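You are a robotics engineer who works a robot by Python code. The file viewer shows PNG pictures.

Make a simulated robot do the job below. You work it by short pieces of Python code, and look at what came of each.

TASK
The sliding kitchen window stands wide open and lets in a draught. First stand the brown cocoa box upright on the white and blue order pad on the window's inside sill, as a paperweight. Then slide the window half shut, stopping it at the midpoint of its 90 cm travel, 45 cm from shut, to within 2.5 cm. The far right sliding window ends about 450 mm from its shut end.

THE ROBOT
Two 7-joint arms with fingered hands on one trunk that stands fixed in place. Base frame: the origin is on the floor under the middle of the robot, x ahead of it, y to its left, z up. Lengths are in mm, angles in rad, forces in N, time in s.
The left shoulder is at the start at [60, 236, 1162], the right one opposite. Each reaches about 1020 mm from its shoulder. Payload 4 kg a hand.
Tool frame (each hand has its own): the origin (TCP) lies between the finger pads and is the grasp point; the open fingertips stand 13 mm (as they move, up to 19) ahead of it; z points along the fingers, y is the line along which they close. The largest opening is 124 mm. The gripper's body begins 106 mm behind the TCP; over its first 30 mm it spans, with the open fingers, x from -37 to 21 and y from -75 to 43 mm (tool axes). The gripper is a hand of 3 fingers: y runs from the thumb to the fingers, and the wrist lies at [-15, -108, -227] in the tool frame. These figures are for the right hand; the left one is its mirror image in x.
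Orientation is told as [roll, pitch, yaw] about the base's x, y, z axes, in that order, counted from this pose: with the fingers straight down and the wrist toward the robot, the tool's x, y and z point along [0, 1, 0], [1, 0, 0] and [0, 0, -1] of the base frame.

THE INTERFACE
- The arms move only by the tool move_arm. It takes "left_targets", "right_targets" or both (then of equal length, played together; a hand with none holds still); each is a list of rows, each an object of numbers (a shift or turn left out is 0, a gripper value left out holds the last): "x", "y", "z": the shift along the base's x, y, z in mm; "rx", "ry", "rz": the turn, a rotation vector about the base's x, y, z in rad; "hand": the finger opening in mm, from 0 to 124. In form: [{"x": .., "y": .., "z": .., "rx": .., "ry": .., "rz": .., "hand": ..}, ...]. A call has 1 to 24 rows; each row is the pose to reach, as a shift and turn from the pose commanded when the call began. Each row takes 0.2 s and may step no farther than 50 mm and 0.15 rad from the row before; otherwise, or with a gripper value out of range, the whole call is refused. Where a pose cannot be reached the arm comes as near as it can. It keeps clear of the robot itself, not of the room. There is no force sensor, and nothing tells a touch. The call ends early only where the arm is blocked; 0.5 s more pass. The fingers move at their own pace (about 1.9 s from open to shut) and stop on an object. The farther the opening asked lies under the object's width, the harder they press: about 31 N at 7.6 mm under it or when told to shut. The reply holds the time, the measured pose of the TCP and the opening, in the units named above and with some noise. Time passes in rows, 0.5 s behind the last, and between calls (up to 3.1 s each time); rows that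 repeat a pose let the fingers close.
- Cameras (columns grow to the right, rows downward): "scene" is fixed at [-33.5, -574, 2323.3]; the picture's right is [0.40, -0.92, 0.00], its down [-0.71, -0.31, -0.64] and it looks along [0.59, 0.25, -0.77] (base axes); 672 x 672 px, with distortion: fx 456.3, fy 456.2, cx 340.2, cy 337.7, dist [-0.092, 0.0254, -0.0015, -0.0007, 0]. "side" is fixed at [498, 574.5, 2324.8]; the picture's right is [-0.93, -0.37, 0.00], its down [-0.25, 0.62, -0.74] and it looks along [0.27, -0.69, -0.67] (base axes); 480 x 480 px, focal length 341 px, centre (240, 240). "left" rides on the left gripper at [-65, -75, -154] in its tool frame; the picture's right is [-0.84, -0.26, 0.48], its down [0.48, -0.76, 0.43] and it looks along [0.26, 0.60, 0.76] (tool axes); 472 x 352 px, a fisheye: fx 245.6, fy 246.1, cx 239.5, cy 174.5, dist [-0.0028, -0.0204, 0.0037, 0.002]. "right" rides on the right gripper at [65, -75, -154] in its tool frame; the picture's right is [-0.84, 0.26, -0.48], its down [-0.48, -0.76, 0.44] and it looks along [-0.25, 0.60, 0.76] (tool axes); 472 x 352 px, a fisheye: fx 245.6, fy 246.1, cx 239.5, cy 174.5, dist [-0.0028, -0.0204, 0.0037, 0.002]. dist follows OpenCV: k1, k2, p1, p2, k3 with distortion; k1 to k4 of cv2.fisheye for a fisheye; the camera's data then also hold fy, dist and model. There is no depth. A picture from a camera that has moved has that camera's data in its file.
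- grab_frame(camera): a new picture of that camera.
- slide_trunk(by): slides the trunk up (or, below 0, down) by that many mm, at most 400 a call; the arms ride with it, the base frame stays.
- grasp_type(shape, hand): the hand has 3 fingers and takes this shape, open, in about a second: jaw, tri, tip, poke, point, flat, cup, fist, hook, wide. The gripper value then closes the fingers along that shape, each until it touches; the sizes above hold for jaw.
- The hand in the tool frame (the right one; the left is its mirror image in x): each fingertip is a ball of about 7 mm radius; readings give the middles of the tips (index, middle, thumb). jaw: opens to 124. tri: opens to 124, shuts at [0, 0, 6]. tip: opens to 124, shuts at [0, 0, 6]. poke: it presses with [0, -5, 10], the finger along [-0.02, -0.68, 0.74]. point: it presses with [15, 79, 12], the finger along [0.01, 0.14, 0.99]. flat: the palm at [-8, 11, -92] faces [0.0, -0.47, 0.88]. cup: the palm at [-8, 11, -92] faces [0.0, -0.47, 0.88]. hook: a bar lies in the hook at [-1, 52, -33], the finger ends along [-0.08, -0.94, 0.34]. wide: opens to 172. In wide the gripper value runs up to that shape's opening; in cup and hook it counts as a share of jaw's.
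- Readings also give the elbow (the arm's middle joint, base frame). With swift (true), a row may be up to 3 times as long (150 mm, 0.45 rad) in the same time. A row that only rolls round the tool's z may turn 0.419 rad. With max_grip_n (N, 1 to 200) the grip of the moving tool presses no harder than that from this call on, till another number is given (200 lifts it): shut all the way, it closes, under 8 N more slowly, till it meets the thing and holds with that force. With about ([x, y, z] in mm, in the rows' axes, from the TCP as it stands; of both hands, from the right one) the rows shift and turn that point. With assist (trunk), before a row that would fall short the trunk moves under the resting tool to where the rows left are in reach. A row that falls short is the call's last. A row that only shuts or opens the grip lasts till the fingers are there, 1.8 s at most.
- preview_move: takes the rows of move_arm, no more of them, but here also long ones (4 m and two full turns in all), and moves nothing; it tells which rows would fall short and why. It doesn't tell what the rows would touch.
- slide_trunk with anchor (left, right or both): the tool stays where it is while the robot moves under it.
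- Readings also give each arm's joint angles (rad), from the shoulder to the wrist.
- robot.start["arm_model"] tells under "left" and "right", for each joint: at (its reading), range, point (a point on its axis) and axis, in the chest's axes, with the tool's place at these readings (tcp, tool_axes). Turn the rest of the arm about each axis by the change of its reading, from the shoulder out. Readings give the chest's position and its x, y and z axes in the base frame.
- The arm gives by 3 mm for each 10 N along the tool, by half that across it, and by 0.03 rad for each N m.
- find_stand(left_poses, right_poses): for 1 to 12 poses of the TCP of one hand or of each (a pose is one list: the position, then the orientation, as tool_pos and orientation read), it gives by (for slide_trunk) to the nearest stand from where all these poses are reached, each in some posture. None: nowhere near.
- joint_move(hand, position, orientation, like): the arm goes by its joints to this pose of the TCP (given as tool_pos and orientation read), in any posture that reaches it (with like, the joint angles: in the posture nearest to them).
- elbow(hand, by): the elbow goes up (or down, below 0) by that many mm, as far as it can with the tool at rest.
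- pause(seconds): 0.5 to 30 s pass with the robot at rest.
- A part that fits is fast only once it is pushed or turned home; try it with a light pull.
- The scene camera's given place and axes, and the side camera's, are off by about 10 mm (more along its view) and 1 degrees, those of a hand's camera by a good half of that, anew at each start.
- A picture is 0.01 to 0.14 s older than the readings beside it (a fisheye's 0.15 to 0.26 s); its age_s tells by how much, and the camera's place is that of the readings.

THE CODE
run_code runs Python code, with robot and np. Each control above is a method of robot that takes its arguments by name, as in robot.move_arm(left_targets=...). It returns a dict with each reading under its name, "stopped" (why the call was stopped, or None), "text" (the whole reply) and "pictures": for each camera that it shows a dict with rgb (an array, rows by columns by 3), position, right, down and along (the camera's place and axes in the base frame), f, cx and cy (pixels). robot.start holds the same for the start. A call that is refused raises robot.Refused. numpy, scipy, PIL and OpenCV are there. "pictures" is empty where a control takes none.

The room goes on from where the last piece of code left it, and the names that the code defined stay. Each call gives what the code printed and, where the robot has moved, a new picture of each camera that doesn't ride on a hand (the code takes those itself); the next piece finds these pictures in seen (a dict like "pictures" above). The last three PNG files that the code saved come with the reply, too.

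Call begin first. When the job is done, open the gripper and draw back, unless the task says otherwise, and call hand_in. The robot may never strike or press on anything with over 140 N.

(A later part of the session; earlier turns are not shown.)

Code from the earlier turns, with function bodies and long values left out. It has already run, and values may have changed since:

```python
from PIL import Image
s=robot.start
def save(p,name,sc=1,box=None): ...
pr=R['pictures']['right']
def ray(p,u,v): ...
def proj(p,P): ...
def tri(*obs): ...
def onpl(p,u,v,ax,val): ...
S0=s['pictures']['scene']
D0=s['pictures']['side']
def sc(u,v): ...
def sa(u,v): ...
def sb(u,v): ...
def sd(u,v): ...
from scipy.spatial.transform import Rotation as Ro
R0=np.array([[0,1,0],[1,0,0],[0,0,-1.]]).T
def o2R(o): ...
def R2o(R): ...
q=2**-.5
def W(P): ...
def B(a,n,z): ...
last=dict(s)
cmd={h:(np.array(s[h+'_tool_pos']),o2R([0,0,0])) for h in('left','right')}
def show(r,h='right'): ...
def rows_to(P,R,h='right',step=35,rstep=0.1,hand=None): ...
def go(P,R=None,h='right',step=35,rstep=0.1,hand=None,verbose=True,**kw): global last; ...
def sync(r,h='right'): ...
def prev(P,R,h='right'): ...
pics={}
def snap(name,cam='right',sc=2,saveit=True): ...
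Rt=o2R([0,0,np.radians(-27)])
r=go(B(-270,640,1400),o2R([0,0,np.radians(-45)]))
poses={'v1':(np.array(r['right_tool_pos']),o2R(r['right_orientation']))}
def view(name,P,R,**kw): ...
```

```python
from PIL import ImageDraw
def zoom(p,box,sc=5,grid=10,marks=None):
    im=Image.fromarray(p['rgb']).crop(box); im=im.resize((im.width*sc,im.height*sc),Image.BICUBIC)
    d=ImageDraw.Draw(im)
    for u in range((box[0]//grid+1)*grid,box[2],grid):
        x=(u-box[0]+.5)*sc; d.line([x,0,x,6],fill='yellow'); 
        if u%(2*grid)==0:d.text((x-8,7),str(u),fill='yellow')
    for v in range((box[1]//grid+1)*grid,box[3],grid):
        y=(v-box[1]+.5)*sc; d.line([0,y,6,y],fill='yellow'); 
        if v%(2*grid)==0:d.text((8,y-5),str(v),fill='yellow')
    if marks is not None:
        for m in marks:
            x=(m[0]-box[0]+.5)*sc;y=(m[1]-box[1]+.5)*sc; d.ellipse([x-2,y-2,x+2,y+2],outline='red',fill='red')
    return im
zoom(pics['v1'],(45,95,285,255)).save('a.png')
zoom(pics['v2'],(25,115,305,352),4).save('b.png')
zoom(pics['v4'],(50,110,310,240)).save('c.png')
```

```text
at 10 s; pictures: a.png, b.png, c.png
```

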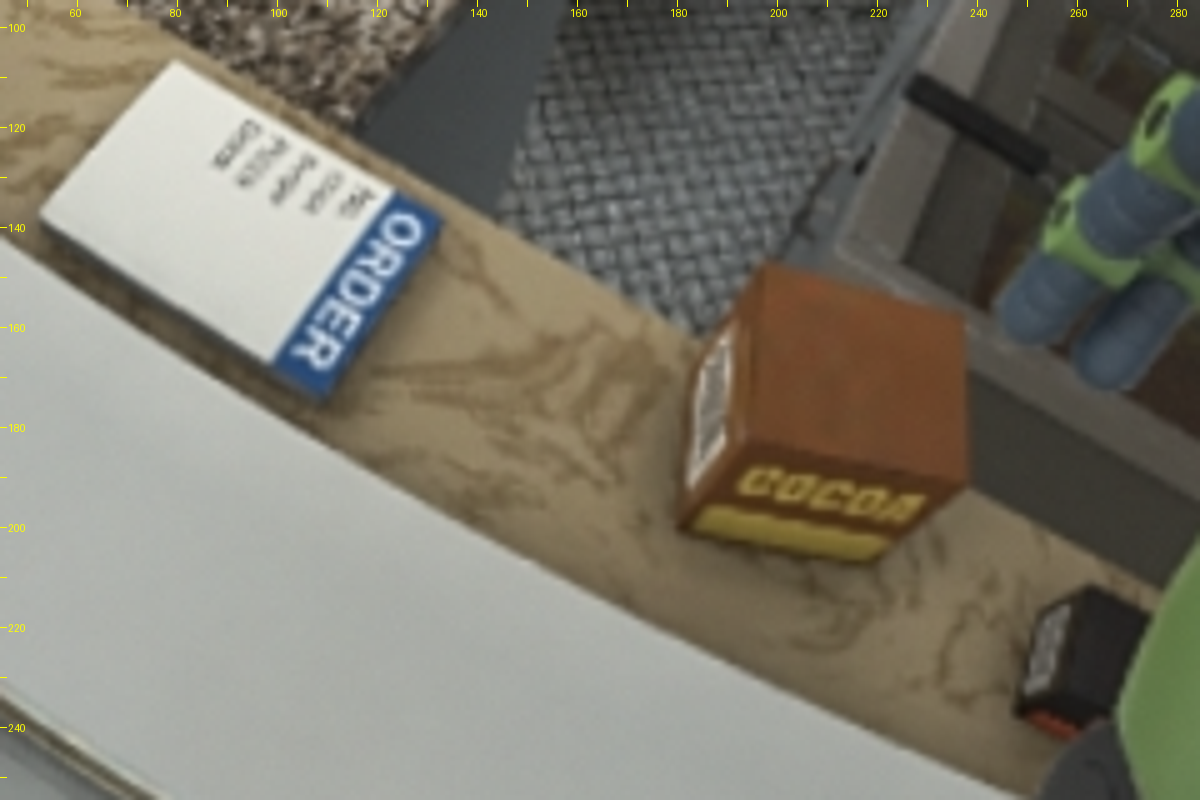

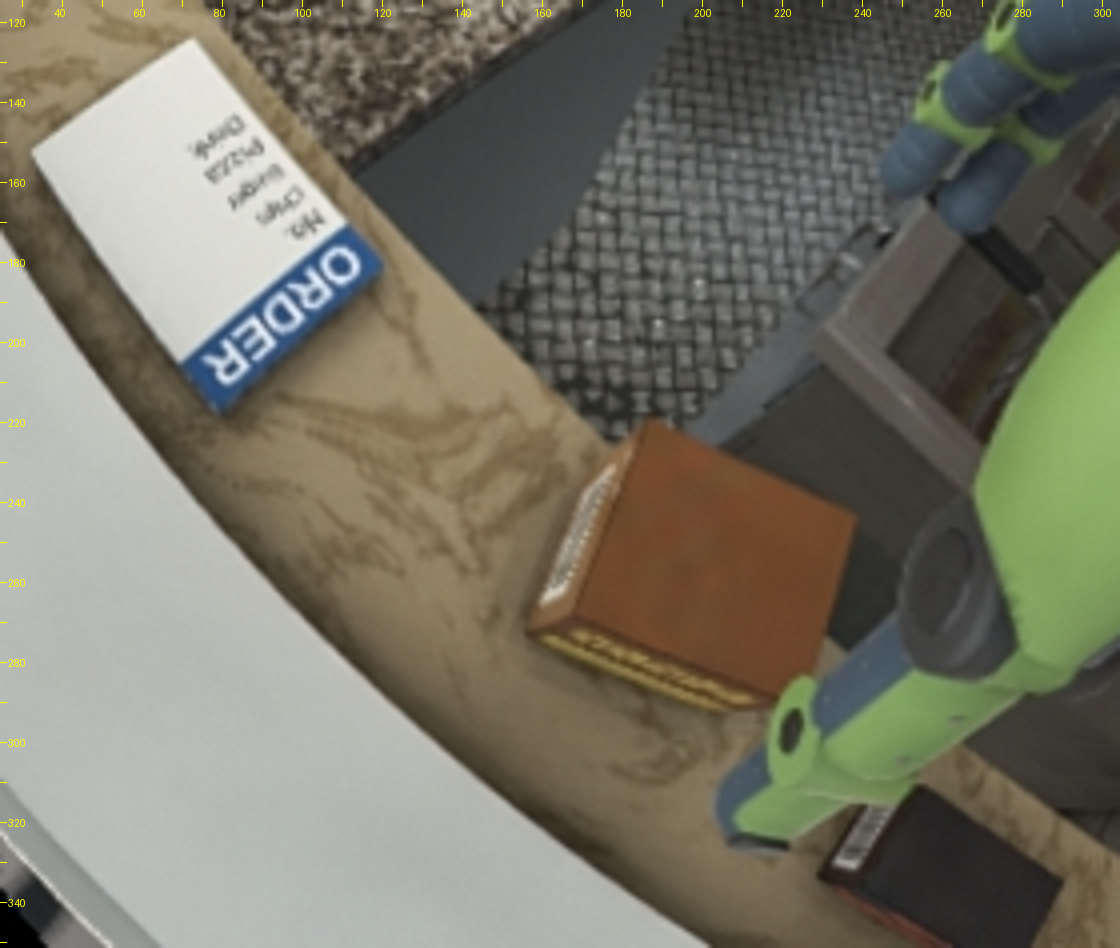

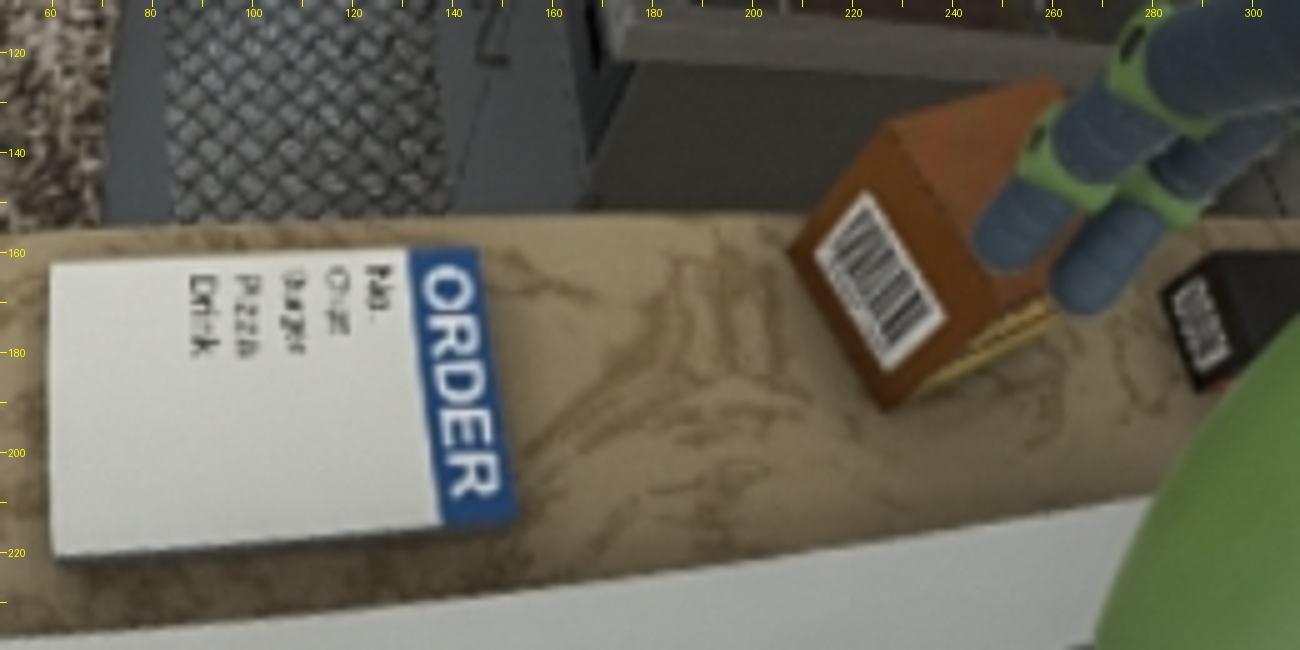

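```python
from scipy.optimize import least_squares
pics['S']=S0;pics['D']=D0;pics['r0']=pr
def Z(name,box,scl):
    return lambda x,y:(name,box[0]+x/scl-.5,box[1]+y/scl-.5)
z1=Z('v1',(45,95),5);z2=Z('v2',(25,115),4);z4=Z('v4',(50,110),5);z3=Z('v3',(0,0),2)
zs=Z('S',(370,400),3.5);zd=Z('D',(290,200),5);z0=Z('r0',(0,0),2)
obs={
'padFL':[z1(175,59),z2(193,37),z4(50,264),z3(278,390),zs(182,121),zd(99,341),z0(512,396)],
'padNL':[z1(40,214),z2(31,151),z4(54,557),z3(226,495),zs(84,158),zd(150,409),z0(468,411)],
'padFR':[z1(443,219),z2(384,265),z4(477,248),z3(439,471),zs(265,273),zd(222,300)],
'padNR':[z1(322,398),z2(217,413),z4(518,518),z3(405,578),zs(160,315),zd(277,366)],
'padFB':[z1(394,188),z2(346,225),z4(408,249),z3(414,460)],
'padNB':[z1(271,364),z2(177,364),z4(441,525),z3(377,568)],
'bTFL':[z1(763,263),z2(648,419),z4(888,123),zs(369,378),zd(333,220)],
'bTFR':[z1(966,315),z2(857,518),z4(1045,77),zs(454,462),zd(386,175)],
'bTNR':[z1(969,484),zs(384,533),zd(447,209),z3(683,586)],
'bTNL':[z1(746,443),z2(572,615),z4(1002,300),zs(298,450),zd(394,257)],
'bBNL':[z1(678,526),z2(528,631),z4(886,410),zs(278,474),zd(378,306)],
'bBNR':[z1(875,564),zs(361,559)],
'bBFL':[z4(790,252),zd(319,268)],
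}
def corr(name,x):
    p=dict(pics[name]); k={'S':0,'D':1}.get(name[0],3 if name[0]=='L' else 2); v=x[6*k:6*k+6]
    M=np.array([p['right'],p['down'],p['along']]).T
    U,_,Vt=np.linalg.svd(M);M=U@Vt
    p['position']=p['position']+M@v[:3]; M2=M@Ro.from_rotvec(v[3:]).as_matrix()
    p['right'],p['down'],p['along']=M2.T; return p
sig=np.r_[[8,8,14],[.014]*3,[8,8,14],[.014]*3,[4,4,6],[.008]*3,[4,4,6],[.008]*3]
def BA(obs,extra=None):
    names=list(obs)
    P0=np.array([tri(*[(pics[n],u,v) for n,u,v in obs[k]])[0] for k in names])
    cams={n for k in names for n,_,_ in obs[k]}
    def f(x):
        C={n:corr(n,x) for n in cams}; res=list(x[:24]/sig); Ps=x[24:].reshape(-1,3)
        for k,P in zip(names,Ps):
            for n,u,v in obs[k]: res+=list((proj(C[n],P)-[u,v])/0.7)
        if extra: res+=list(extra(dict(zip(names,Ps)),x))
        return np.array(res)
    so=least_squares(f,np.r_[np.zeros(24),P0.ravel()],loss='soft_l1',x_scale='jac')
    x=so.x; out=dict(zip(names,x[24:].reshape(-1,3)))
    print(x[:24].reshape(4,6).round(4))
    for k in names: print(k,out[k].round(1),'W',W(out[k]),[round(float(np.linalg.norm(proj(corr(n,x),out[k])-[u,v])),1) for n,u,v in obs[k]])
    return x[:24],out
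# fingertips as seen by the hand camera
for t in ([8.2,69.4,5.2],[-9.6,68.8,5.3],[0,-68.5,2.1]):
    P,R=poses['v1']; print(proj(pics['v1'],P+R@t))
X,PT=BA(obs)
```

```text
[249.04181418 158.5491076 ]
[264.76678784 168.75608098]
[211.48891231 318.70293483]
[[ 3.9561e+00  5.7400e-01 -6.0521e+00 -1.5600e-02  4.4000e-03 -6.2000e-03]
 [ 5.5910e-01 -5.6340e-01 -2.5790e-01 -2.7000e-03 -2.2000e-03 -1.2000e-03]
 [-1.2961e+00  1.2137e+00 -2.5558e+00 -1.9000e-03 -7.0000e-04  3.6000e-03]
 [-0.0000e+00  0.0000e+00 -0.0000e+00  0.0000e+00  0.0000e+00 -0.0000e+00]]
padFL [ 604.  -560.9 1155.8] W [  30.5  823.7 1155.8] [0.5, 0.5, 0.6, 0.6, 0.2, 0.3, 0.6]
padNL [ 541.3 -498.8 1155. ] W [  30.   735.4 1155. ] [0.7, 0.8, 0.6, 0.9, 0.2, 0.1, 0.8]
padFR [ 506.5 -659.  1155.4] W [-107.8  824.2 1155.4] [0.4, 0.3, 0.3, 0.2, 0.3, 0.1]
padNR [ 443.2 -596.1 1154.9] W [-108.2  734.9 1154.9] [0.6, 0.3, 0.4, 0.9, 0.3, 0.4]
padFB [ 521.7 -641.9 1157.9] W [ -85.   822.8 1157.9] [0.1, 0.2, 0.5, 0.2]
padNB [ 458.8 -579.5 1158.5] W [ -85.4  734.2 1158.5] [0.9, 0.5, 1.0, 0.6]
bTFL [ 426.7 -742.  1226.3] W [-223.   826.4 1226.3] [0.6, 0.9, 0.6, 0.6, 1.5]
bTFR [ 391.9 -811.6 1226.5] W [-296.8  851.  1226.5] [0.8, 0.3, 0.8, 0.5, 0.9]
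bTNR [ 329.2 -778.2 1229.6] W [-317.5  783.1 1229.6] [0.8, 0.4, 0.6, 0.8]
bTNL [ 365.3 -711.4 1224.1] W [-244.7  761.3 1224.1] [0.3, 0.5, 2.6, 1.7, 1.3]
bBNL [ 366.3 -711.2 1148.1] W [-243.9  762.  1148.1] [0.3, 0.5, 0.2, 0.1, 0.6]
bBNR [ 329.5 -780.2 1152.4] W [-318.7  784.7 1152.4] [0.5, 0.6]
bBFL [ 426.1 -724.8 1168.1] W [-211.2  813.8 1168.1] [0.1, 0.2]
at 10 s; pictures: none, as the robot has not moved
```

```python
def lineA(ob,X):
    # line parallel to the wall: solve n,z
    A=[];b=[]
    for n,u,v in ob:
        o,d=ray(corr(n,X),u,v); o=W(o); d=np.array([(d[0]+d[1])*q,(d[0]-d[1])*q,d[2]])
        nn=np.array([d[2],-d[1]]);nn/=np.linalg.norm(nn);A.append(nn);b.append(nn@o[1:])
    A=np.array(A);b=np.array(b);x=np.linalg.lstsq(A,b,rcond=None)[0];return x.round(1),(A@x-b).round(1)
print('frame inner',lineA([z1(0,236),z1(1035,798),z1(500,528),z2(0,232),z2(715,946),z4(0,640),z4(1150,494),zs(0,45),zs(434,920),zd(0,470),zd(660,230),z3(0,390),z3(755,686)],X))
print('sill far',lineA([z1(130,0),z1(700,337),z2(470,303),z2(1120,858),z4(0,232),z4(700,212),zs(138,0),zs(626,885),zd(0,370),z3(0,195)],X))
save(pics['v1'],'a.png',5,(240,240,472,352))
```

```text
frame inner (array([ 704.7, 1195.1]), array([-1.4,  1. ,  3.1,  0.3,  1.8, -1.3,  0.8, -1.2,  1.1, -3.4,  2. ,
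       -2.2, -0.6]))
sill far (array([ 845.3, 1139.4]), array([ 3.2,  0.5,  0.5, -0.9, -0.4,  1.1,  3. ,  1.1, -2.8, -5.4]))
at 10 s; pictures: a.png
```

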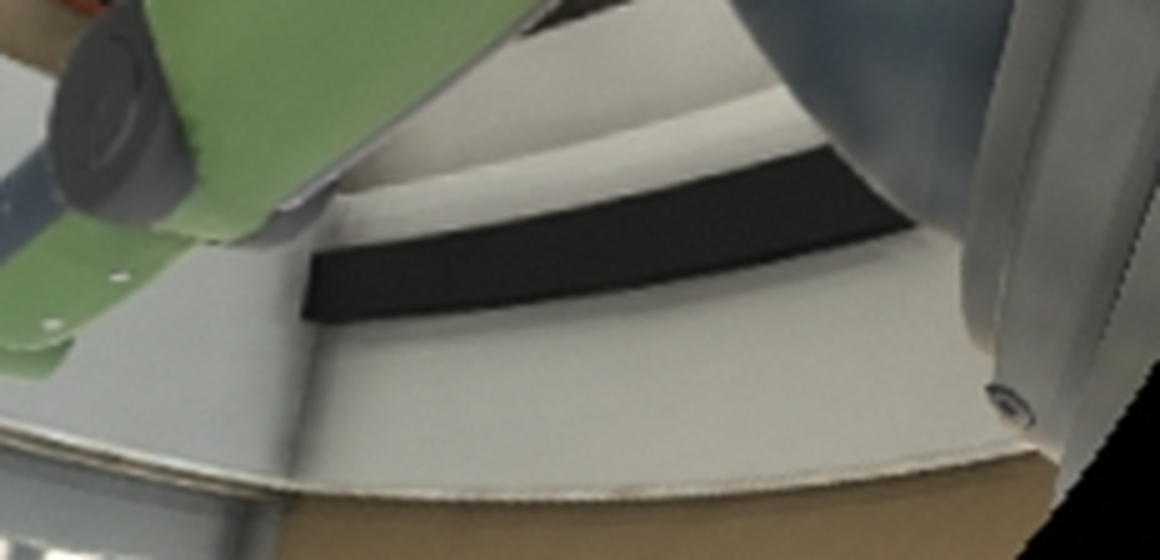

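```python
Rb=o2R([0,0,np.radians(-27.4)])
C=np.array([378.3,-760.8,0])
go(C+[0,0,1340],Rb)
view('v5',C+[0,0,1265],Rb)
p=corr('v5',X)
zoom(pics['v5'],(100,100,340,352),4,marks=[proj(p,PT[k]) for k in PT]).save('a.png')
```

```text
t 13.1 stopped None pos [378.1, -757.0, 1340.3] W [-267.9  802.6 1340.3] ori [-0.001, 0.002, -0.475] grip 123.7 elbow W [-226.6  346.8 1523.8] q [0.112, 0.005, -0.866, 1.257, 0.173, 1.042, -0.63] chest [-0.6, -1.2, 1160.9]
t 14.2 stopped None pos [377.3, -757.7, 1263.9] W [-269.   802.6 1263.9] ori [-0.001, 0.004, -0.476] grip 123.7 elbow W [-229.8  342.7 1525.4] q [0.134, -0.002, -0.871, 1.461, 0.22, 0.852, -0.71] chest [-0.5, -1.3, 1160.9]
at 15 s; pictures: scene, side, v5.png, a.png
```

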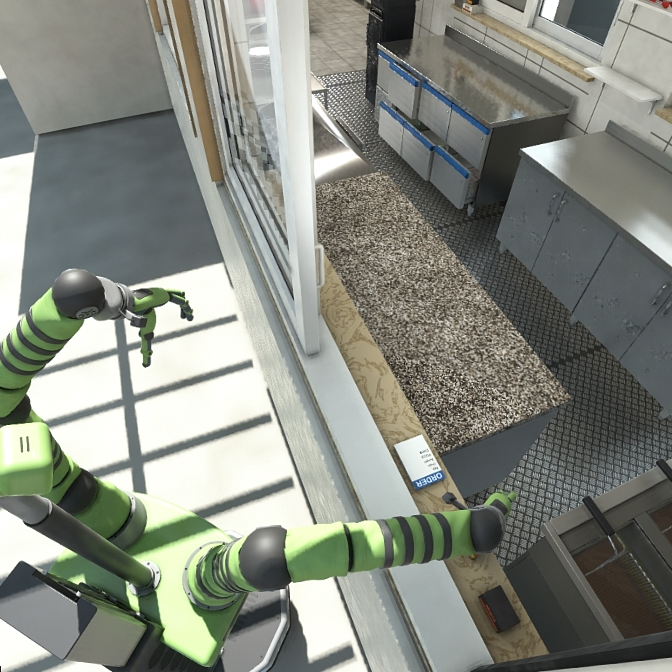

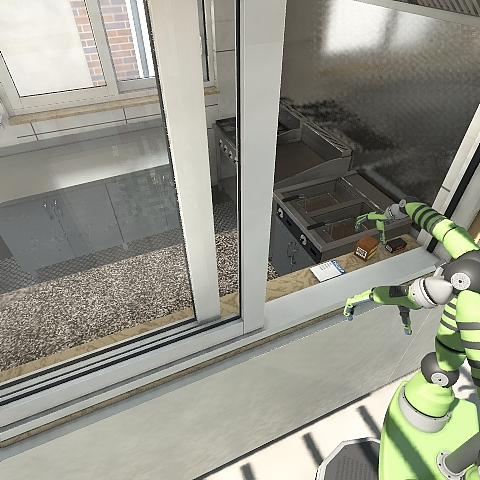

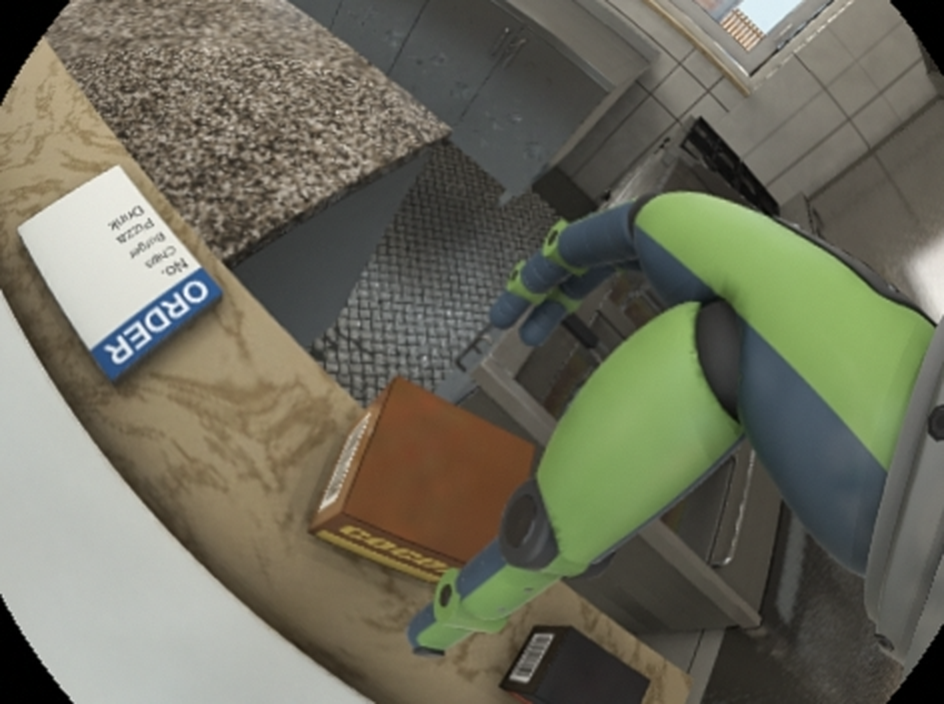

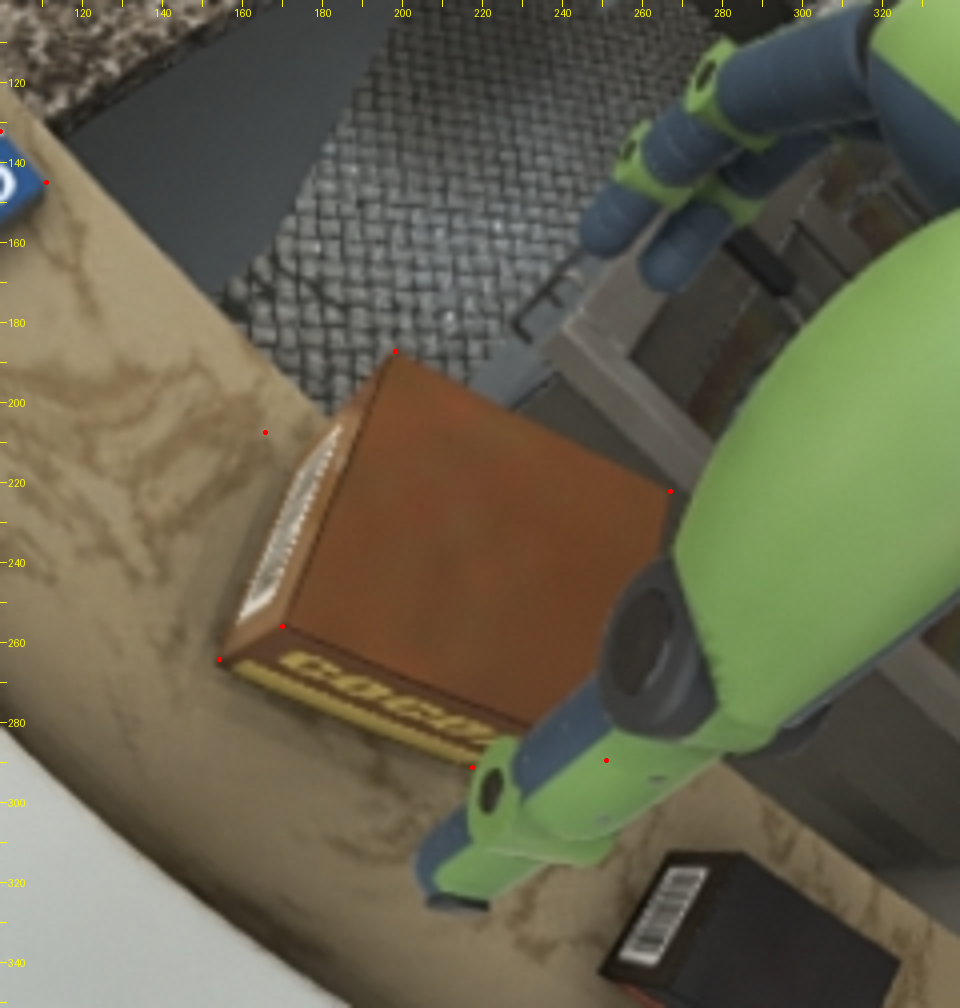

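```python
view('v6',C+[1,-3,1199],Rb,step=15)
```

```text
t 16.3 stopped None pos [380.1, -761.3, 1199.2] W [-269.5  807.1 1199.2] ori [-0.001, 0.002, -0.476] grip 123.7 elbow W [-218.6  362.  1519.3] q [0.195, 0.059, -0.888, 1.581, 0.391, 0.721, -0.881] chest [-0.4, -1.3, 1160.9]
at 17 s; pictures: scene, side, v6.png
```

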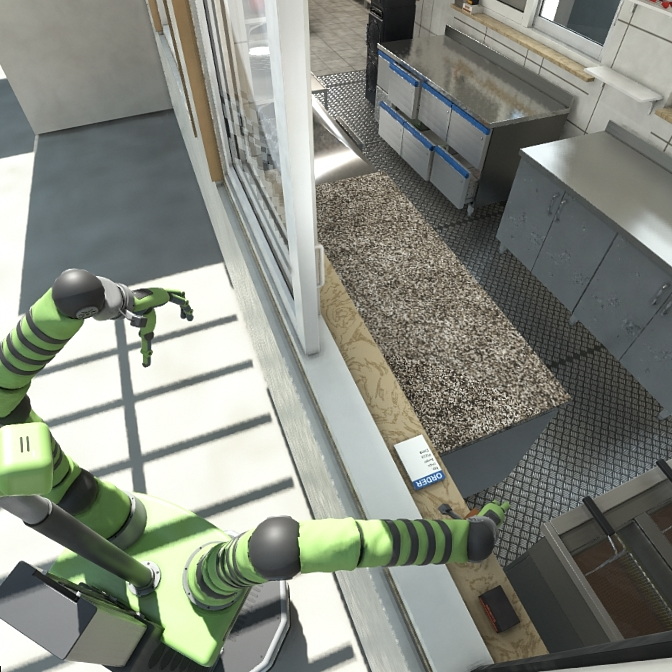

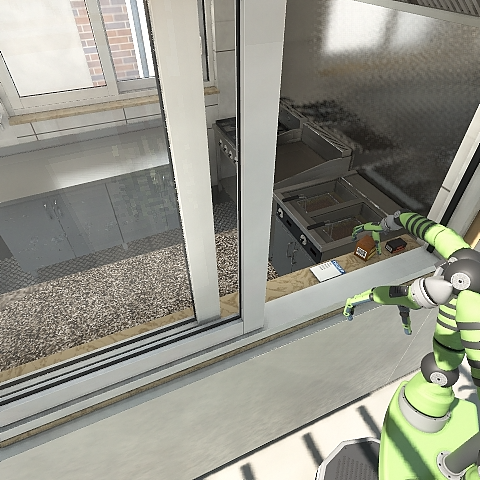

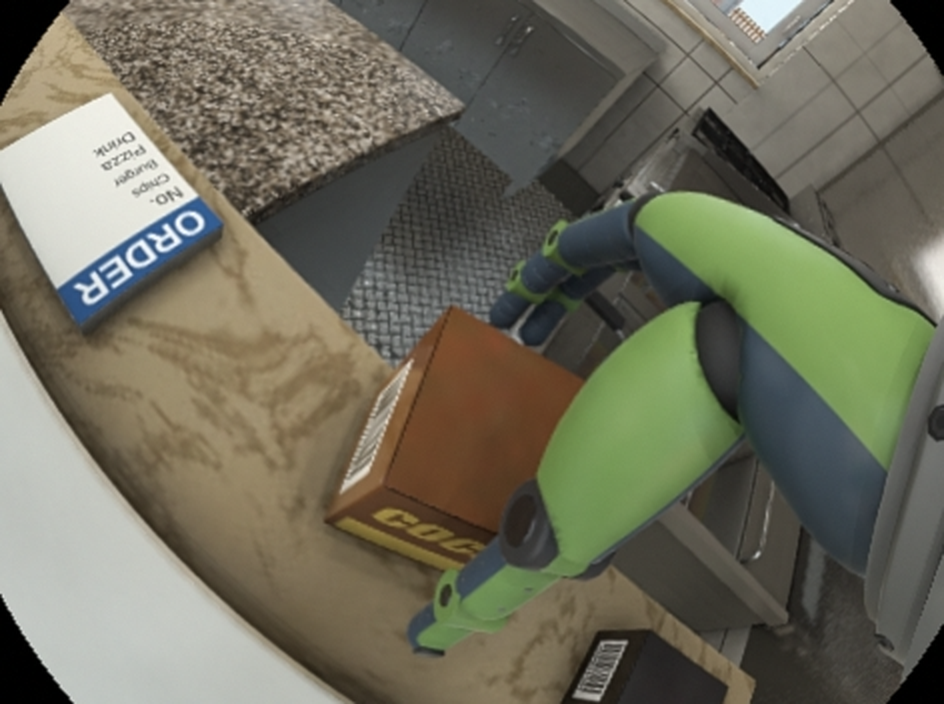

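```python
go(C+[0,-2.5,1199],Rb)
r=robot.move_arm(right_targets=[{'hand':85}]);show(r)
r=robot.move_arm(right_targets=[{'hand':0},{'hand':0},{'hand':0}],max_grip_n=20);show(r);print(r['right_fingertips'])
graspP=np.array(r['right_tool_pos'])
snap('v7')
```

```text
t 17.4 stopped None pos [380.1, -762.3, 1198.7] W [-270.3  807.8 1198.7] ori [-0.001, 0.002, -0.476] grip 123.7 elbow W [-218.7  360.1 1524.2] q [0.195, 0.058, -0.888, 1.583, 0.391, 0.719, -0.883] chest [-0.4, -1.3, 1160.9]
t 19.3 stopped None pos [379.8, -762.2, 1199.3] W [-270.4  807.5 1199.3] ori [-0.002, -0.002, -0.476] grip 84.3 elbow W [-218.4  359.1 1518. ] q [0.194, 0.054, -0.888, 1.587, 0.391, 0.716, -0.883] chest [-0.5, -1.3, 1160.9]
t 20.2 stopped None pos [378.5, -762.5, 1200.5] W [-271.5  806.8 1200.5] ori [0.0, -0.003, -0.476] grip 80.6 elbow W [-218.4  359.1 1518. ] q [0.195, 0.052, -0.888, 1.583, 0.391, 0.719, -0.883] chest [-0.8, -0.8, 1160.9]
[[8.2, 48.7, 6.3], [-8.9, 48.4, 4.5], [1.9, -46.6, 5.2]]
at 20 s; pictures: scene, side, v7.png
```

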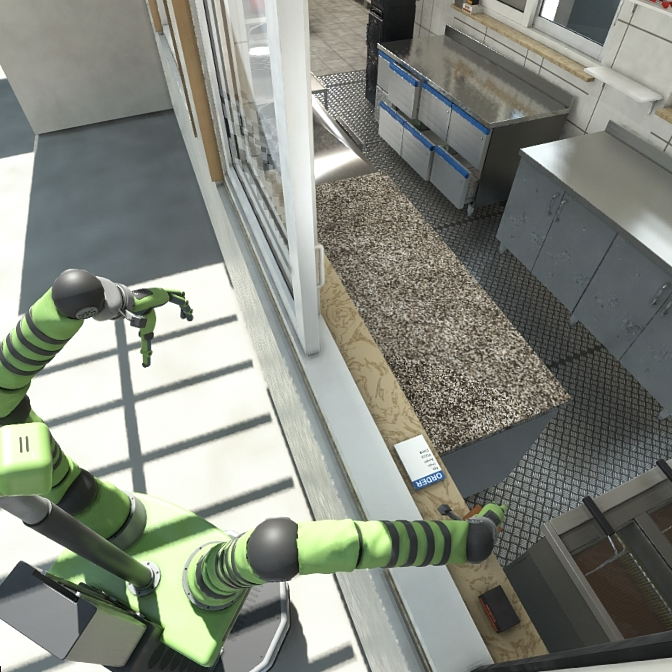

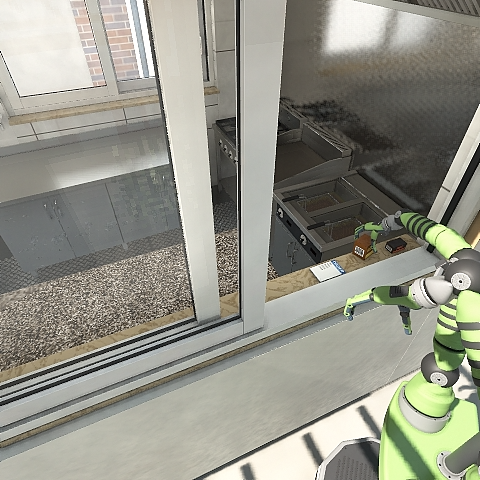

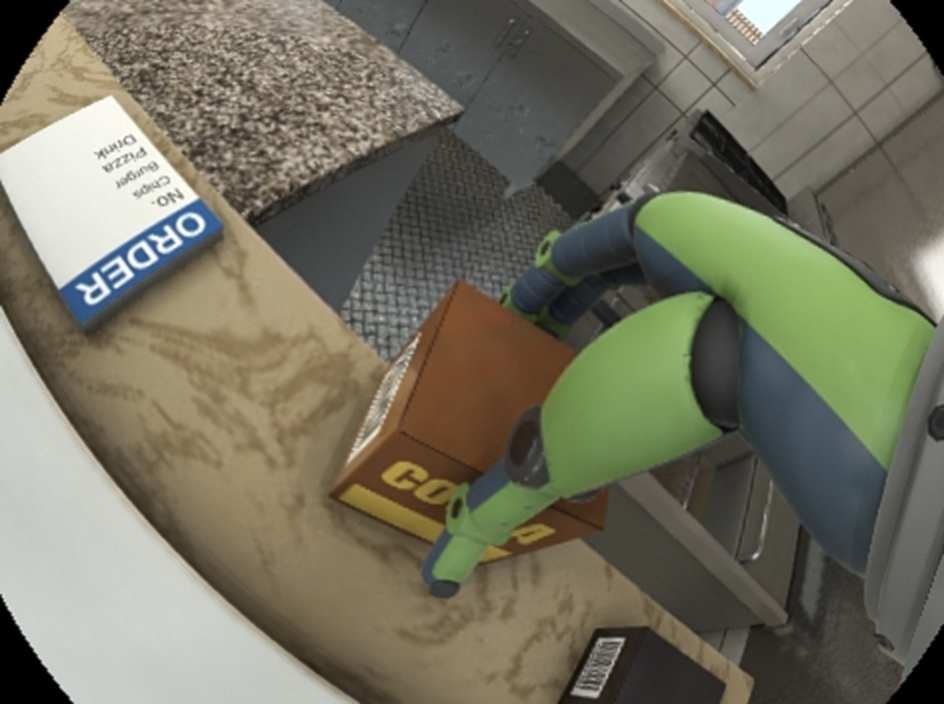

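```python
zoom(pics['v7'],(150,110,330,310),5).save('b.png')
zoom(pics['v6'],(150,110,330,310),5).save('a.png')
zoom(seen['side'],(340,200,420,270),10).save('c.png')
```

```text
at 20 s; pictures: b.png, a.png, c.png
```

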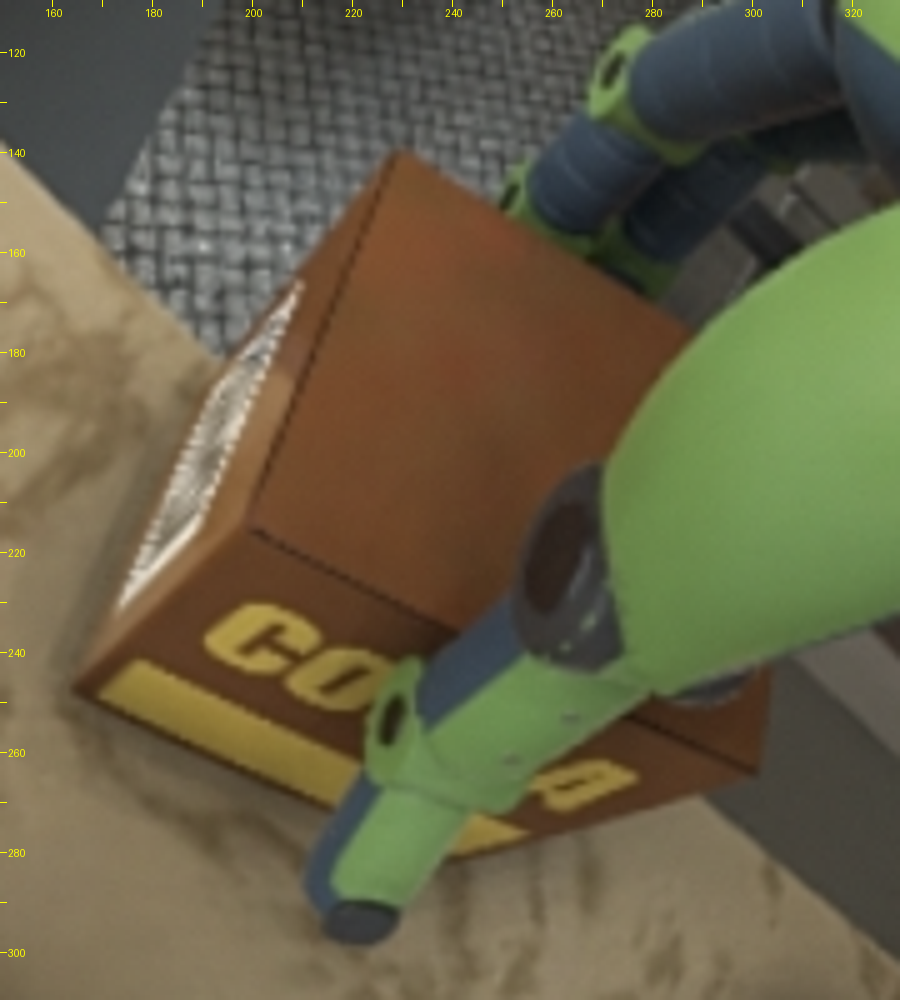

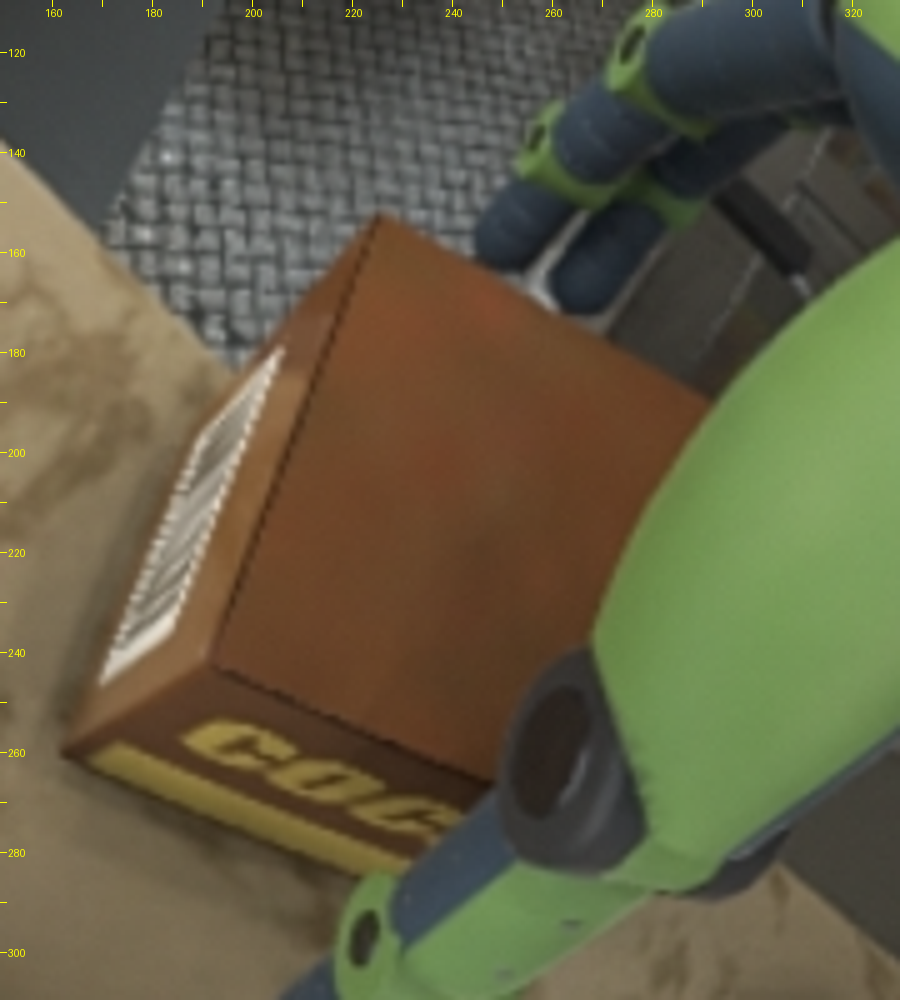

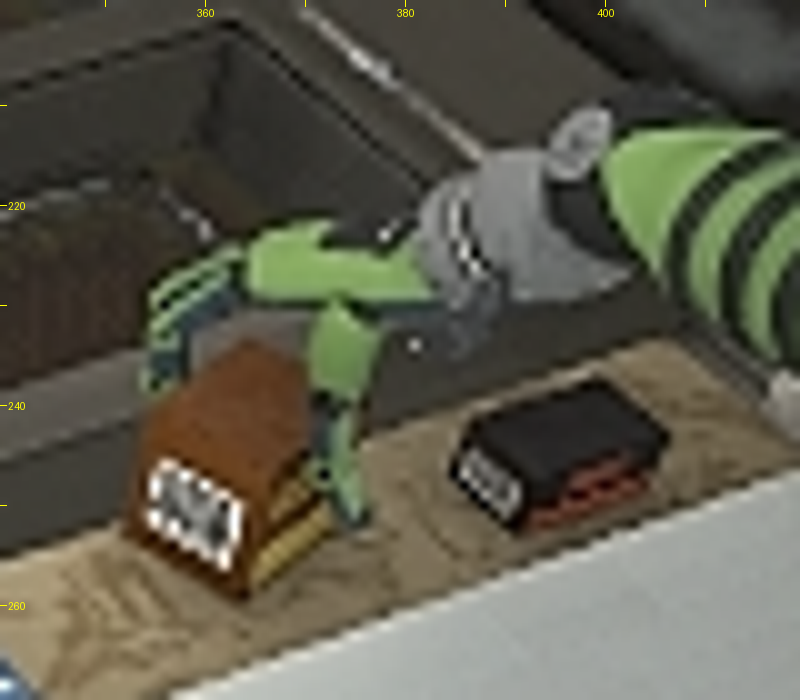

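```python
za=Z('v6',(150,110),5);zb=Z('v7',(150,110),5);z5=Z('v5',(100,100),4)
obs['bTFL']+=[za(381,212),z5(395,352)];obs['bTNL']+=[za(214,665),z5(284,624)];obs['bBNL']+=[za(61,752),z5(219,664)];obs['bTFR']+=[z5(671,494)]
obs.pop('bBFL',None)
z6=Z('v6',(0,0),2);z5b=Z('v5',(0,0),2)
obs['padFL']+=[z6(111,93),z5b(119,166)];obs['padFR']+=[z6(224,224),z5b(222,292)];obs['padNR']+=[z6(80,327),z5b(112,377)];obs['padNL']+=[z5b(18,226)]
X,PT=BA(obs)
def boxpts(x,dims):
    c=x[:3];R=Ro.from_euler('xyz',x[3:6]).as_matrix();d,w,h=dims
    return {t+f+l:c+R@np.array([d/2*(1 if f=='F' else -1),w/2*(1 if l=='L' else -1),h/2*(1 if t=='T' else -1)]) for t in'TB' for f in 'FN' for l in 'LR'}
def f(x):
    P=boxpts(np.r_[x[:3],0,0,x[3]],x[4:]);res=[]
    for k in obs:
        if k[0]=='b':
            for n,u,v in obs[k]: res+=list(proj(corr(n,X),P[k[1:]])-[u,v])
    return res
so=least_squares(f,[378,-761,1187,-.48,70,76,78],loss='soft_l1');print(so.x.round(3),np.abs(so.fun).max());dims=so.x[4:];box0=np.r_[so.x[:3],0,0,so.x[3]]
def fitbox(ob,x0):
    def f(x):
        P=boxpts(x,dims);res=[]
        for k,(n,u,v) in ob: res+=list(proj(corr(n,X),P[k])-[u,v])
        return res
    so=least_squares(f,x0);print('centre',so.x[:3].round(1),'W',W(so.x[:3]),'rpy',np.degrees(so.x[3:]).round(1),'res',np.abs(so.fun).max().round(2))
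    for k,v in boxpts(so.x,dims).items():print(k,v.round(1),W(v))
    return so.x
b7=fitbox([('TFL',zb(400,150)),('TNL',zb(249,528)),('BNL',zb(74,689)),('TNR',zb(759,774))],box0)
```

```text
[[ 4.3691e+00 -5.0400e-02 -5.9766e+00 -1.6800e-02  4.1000e-03 -5.5000e-03]
 [ 2.4880e-01 -4.8890e-01 -1.4631e+00 -3.6000e-03 -2.5000e-03 -1.9000e-03]
 [-1.2249e+00  1.1350e+00 -1.7313e+00 -4.0000e-03 -1.7000e-03  2.4000e-03]
 [ 0.0000e+00 -0.0000e+00 -0.0000e+00  0.0000e+00 -0.0000e+00  0.0000e+00]]
padFL [ 604.6 -561.4 1152.1] W [  30.6  824.5 1152.1] [0.3, 0.8, 0.7, 0.8, 0.1, 0.5, 0.4, 0.4, 0.1]
padNL [ 541.1 -498.9 1154.2] W [  29.8  735.3 1154.2] [0.8, 0.5, 0.9, 1.0, 0.1, 0.3, 0.6, 0.8]
padFR [ 506.2 -659.2 1153.2] W [-108.2  824.1 1153.2] [0.2, 0.4, 0.4, 0.6, 0.3, 0.2, 0.5, 0.6]
padNR [ 443.1 -596.7 1151.7] W [-108.6  735.3 1151.7] [0.5, 0.8, 0.2, 1.3, 0.4, 0.2, 0.8, 2.4]
padFB [ 521.3 -642.1 1156.5] W [ -85.4  822.6 1156.5] [0.1, 0.2, 0.6, 0.3]
padNB [ 458.3 -579.5 1157.3] W [ -85.7  733.9 1157.3] [0.9, 0.5, 1.1, 0.8]
bTFL [ 426.9 -742.4 1224. ] W [-223.1  826.8 1224. ] [0.7, 0.6, 0.9, 0.6, 1.4, 0.6, 0.5]
bTFR [ 391.5 -812.2 1225.1] W [-297.5  851.2 1225.1] [0.6, 0.3, 1.0, 0.5, 0.8, 0.2]
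bTNR [ 328.9 -778.6 1228.3] W [-318.   783.1 1228.3] [0.7, 0.5, 0.6, 0.6]
bTNL [ 365.5 -712.1 1222.9] W [-245.   762.  1222.9] [0.7, 0.5, 2.1, 2.0, 1.4, 0.1, 0.4]
bBNL [ 365.4 -711.1 1146.5] W [-244.5  761.2 1146.5] [0.1, 0.9, 0.2, 0.2, 0.6, 1.0, 0.5]
bBNR [ 329.1 -780.7 1150.4] W [-319.3  784.8 1150.4] [0.5, 0.5]
[ 3.783100e+02 -7.618330e+02  1.185763e+03 -4.640000e-01  6.864100e+01
  7.869200e+01  7.810600e+01] 2.040487596535172
centre [ 387.3 -766.8 1187.7] W [-268.3  816.  1187.7] rpy [  0.8   4.5 -27.9] res 0.32
TFL [ 438.4 -749.9 1224.4] [-220.2  840.3 1224.4]
TFR [ 401.6 -819.4 1223.4] [-295.4  863.4 1223.4]
TNL [ 377.9 -717.9 1229.8] [-240.4  774.9 1229.8]
TNR [ 341.1 -787.4 1228.8] [-315.6  798.  1228.8]
BFL [ 433.5 -746.1 1146.6] [-221.1  834.1 1146.6]
BFR [ 396.6 -815.6 1145.6] [-296.3  857.2 1145.6]
BNL [ 373.  -714.1 1152. ] [-241.2  768.7 1152. ]
BNR [ 336.1 -783.7 1151. ] [-316.5  791.8 1151. ]
at 20 s; pictures: none, as the robot has not moved
```

```python
poses['v7']=(np.array(last['right_tool_pos']) if False else graspP,o2R(r['right_orientation']))
def intool(o,xval):
    n,u,v=o;P,R=poses[n];c,d=ray(corr(n,X),u,v);c=R.T@(c-P);d=R.T@d;return (c+d*(xval-c[0])/d[0]).round(1)
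print('closed: tip',intool(zb(345,880),2),'IP',intool(zb(392,720),9),'MCP',intool(zb(555,555),13))
for pt in [(305,870),(330,820),(362,775),(415,690),(460,635),(505,595)]: print(intool(zb(*pt),3))
print('finger DIP',intool(zb(513,195),15),'PIP',intool(zb(613,72),16))
print('open: IP',intool(za(365,938),8),'MCP',intool(za(548,750),12),'DIP',intool(za(537,138),15),'PIP',intool(za(633,42),16))
P,R=poses['v7']
for k,v in boxpts(b7,dims).items():print(k,(R.T@(v-P)).round(1))
```

```text
closed: tip [  2.  -48.    3.9] IP [  9.  -28.9 -12.6] MCP [ 13.  -19.  -52.9]
[  3.  -46.1  17.5]
[  3.  -38.2  14. ]
[  3.  -31.7   7.1]
[  3.  -19.9  -2.7]
[  3.  -13.5 -12.4]
[  3.  -10.3 -22.9]
finger DIP [ 15.   63.3 -12. ] PIP [ 16.   68.8 -41.5]
open: IP [  8.  -57.6 -18.8] MCP [ 12.  -40.7 -56.2] DIP [ 15.   77.3 -11.5] PIP [ 16.   73.9 -42.8]
TFL [ 38.7  47.6 -23.8]
TFR [-40.   46.7 -22.8]
TNL [ 39.4 -20.9 -29.4]
TNR [-39.3 -21.7 -28.4]
BFL [39.8 41.2 54. ]
BFR [-38.9  40.3  55.1]
BNL [ 40.5 -27.2  48.4]
BNR [-38.2 -28.1  49.5]
at 20 s; pictures: none, as the robot has not moved
```

```python
r=robot.move_arm(right_targets=[{'hand':84}]);show(r)
r=robot.move_arm(right_targets=[{'hand':92}]);show(r)
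r=robot.move_arm(right_targets=[{'hand':120}]);show(r)
robot.pause(seconds=0.5)
snap('v8');zoom(pics['v8'],(150,110,330,310),5).save('a.png')
```

```text
t 21.1 stopped None pos [379.7, -762.1, 1199.5] W [-270.4  807.4 1199.5] ori [-0.002, -0.002, -0.476] grip 87.3 elbow W [-221.5  359.2 1522.4] q [0.195, 0.054, -0.888, 1.585, 0.389, 0.717, -0.881] chest [-0.5, -1.1, 1160.9]
t 22.4 stopped None pos [379.7, -763.2, 1199.1] W [-271.2  808.2 1199.1] ori [-0.003, 0.002, -0.474] grip 85.6 elbow W [-221.5  359.2 1522.4] q [0.194, 0.056, -0.888, 1.585, 0.387, 0.719, -0.88] chest [-0.6, -1.1, 1160.9]
t 23.4 stopped None pos [380.1, -763.2, 1198.6] W [-270.9  808.4 1198.6] ori [-0.003, 0.002, -0.474] grip 118.4 elbow W [-221.5  359.2 1522.4] q [0.195, 0.056, -0.888, 1.585, 0.387, 0.719, -0.88] chest [-0.4, -1.3, 1160.9]
at 24 s; pictures: scene, side, v8.png, a.png
```

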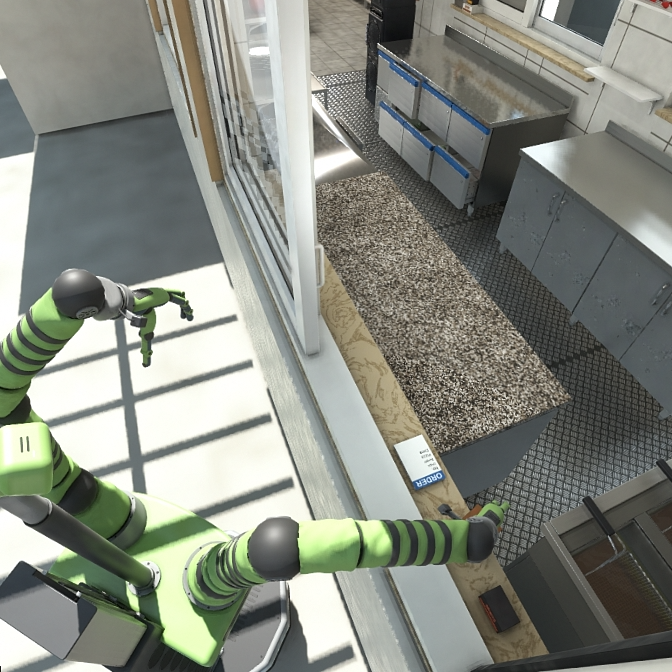

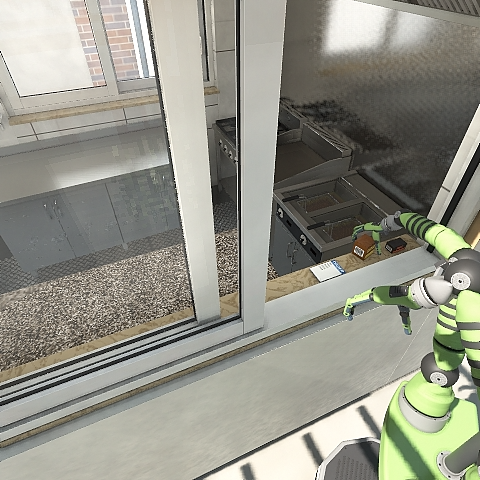

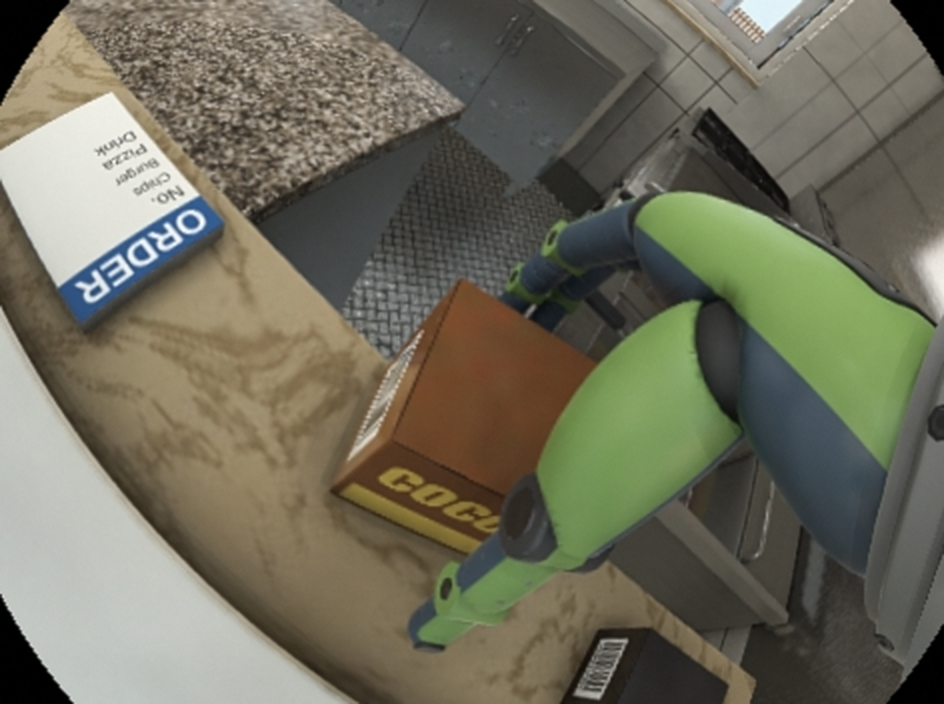

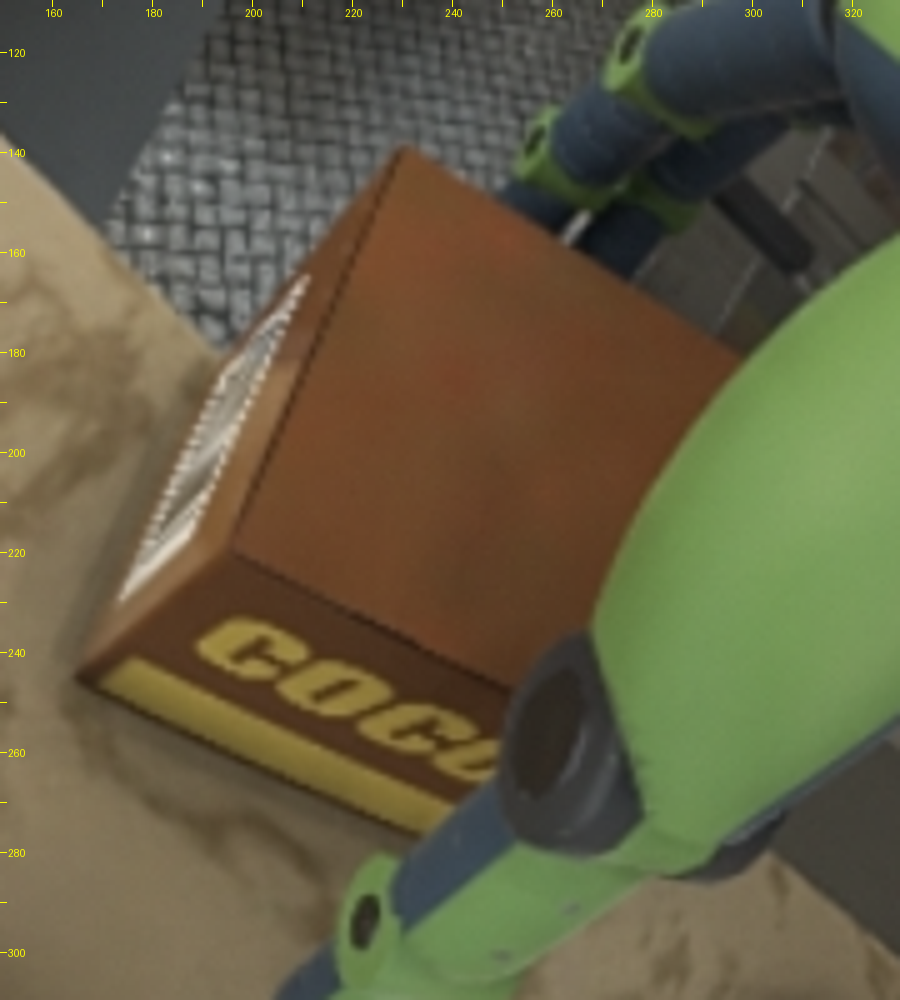

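```python
z8=Z('v8',(150,110),5)
def fitflat(ob,x0,z):
    def f(x):
        P=boxpts(np.r_[x[0],x[1],z,0,0,x[2]],dims);res=[]
        for k,(n,u,v) in ob: res+=list(proj(corr(n,X),P[k])-[u,v])
        return res
    so=least_squares(f,x0);print(so.x[:2].round(1),W([*so.x[:2],z]),np.degrees(so.x[2]).round(1),np.round(so.fun,1));return so.x
b8=fitflat([('TFL',z8(403,144)),('TNL',z8(233,550)),('BNL',z8(76,678))],[385,-766,-.48],box0[2])
yaw=np.radians(-27.5)
def Rgr(yaw,th=18): return o2R([0,-np.radians(th),yaw])
print(Rgr(yaw).round(3))
e=np.array([np.cos(yaw),np.sin(yaw),0])
G=np.r_[b8[:2],1225-33]-e*6.5
print(G)
```

```text
[ 388.7 -766.3] [-267.   816.7 1185.8] -27.9 [ 0.  -0.1 -0.7  0.5  1.  -0.6]
[[ 0.462  0.844  0.274]
 [ 0.887 -0.439 -0.143]
 [-0.     0.309 -0.951]]
[ 382.88851559 -763.29152055 1192.        ]
at 24 s; pictures: none, as the robot has not moved
```

```python
r=go(G+[0,-1.5,0],Rgr(yaw),step=4,rstep=0.05)
snap('v9')
r=robot.move_arm(right_targets=[{'hand':95}]);show(r);print(r['right_fingertips'])
snap('v10')
```

```text
t 25.9 stopped None pos [384.1, -763.4, 1193.5] W [-268.2  811.4 1193.5] ori [-0.001, -0.311, -0.477] grip 118.4 elbow W [-247.9  317.5 1527. ] q [0.159, -0.072, -0.93, 1.82, 0.958, 0.459, -1.494] chest [-0.6, -1.2, 1160.9]
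t 27.3 stopped None pos [384.2, -763.2, 1193.4] W [-268.   811.3 1193.4] ori [0.001, -0.309, -0.479] grip 94.6 elbow W [-247.9  317.5 1527. ] q [0.159, -0.072, -0.93, 1.82, 0.958, 0.459, -1.494] chest [-0.6, -1.2, 1160.9]
[[8.2, 55.1, 6.2], [-9.3, 54.0, 4.8], [-0.3, -56.4, 6.1]]
at 27 s; pictures: scene, side, v9.png, v10.png
```

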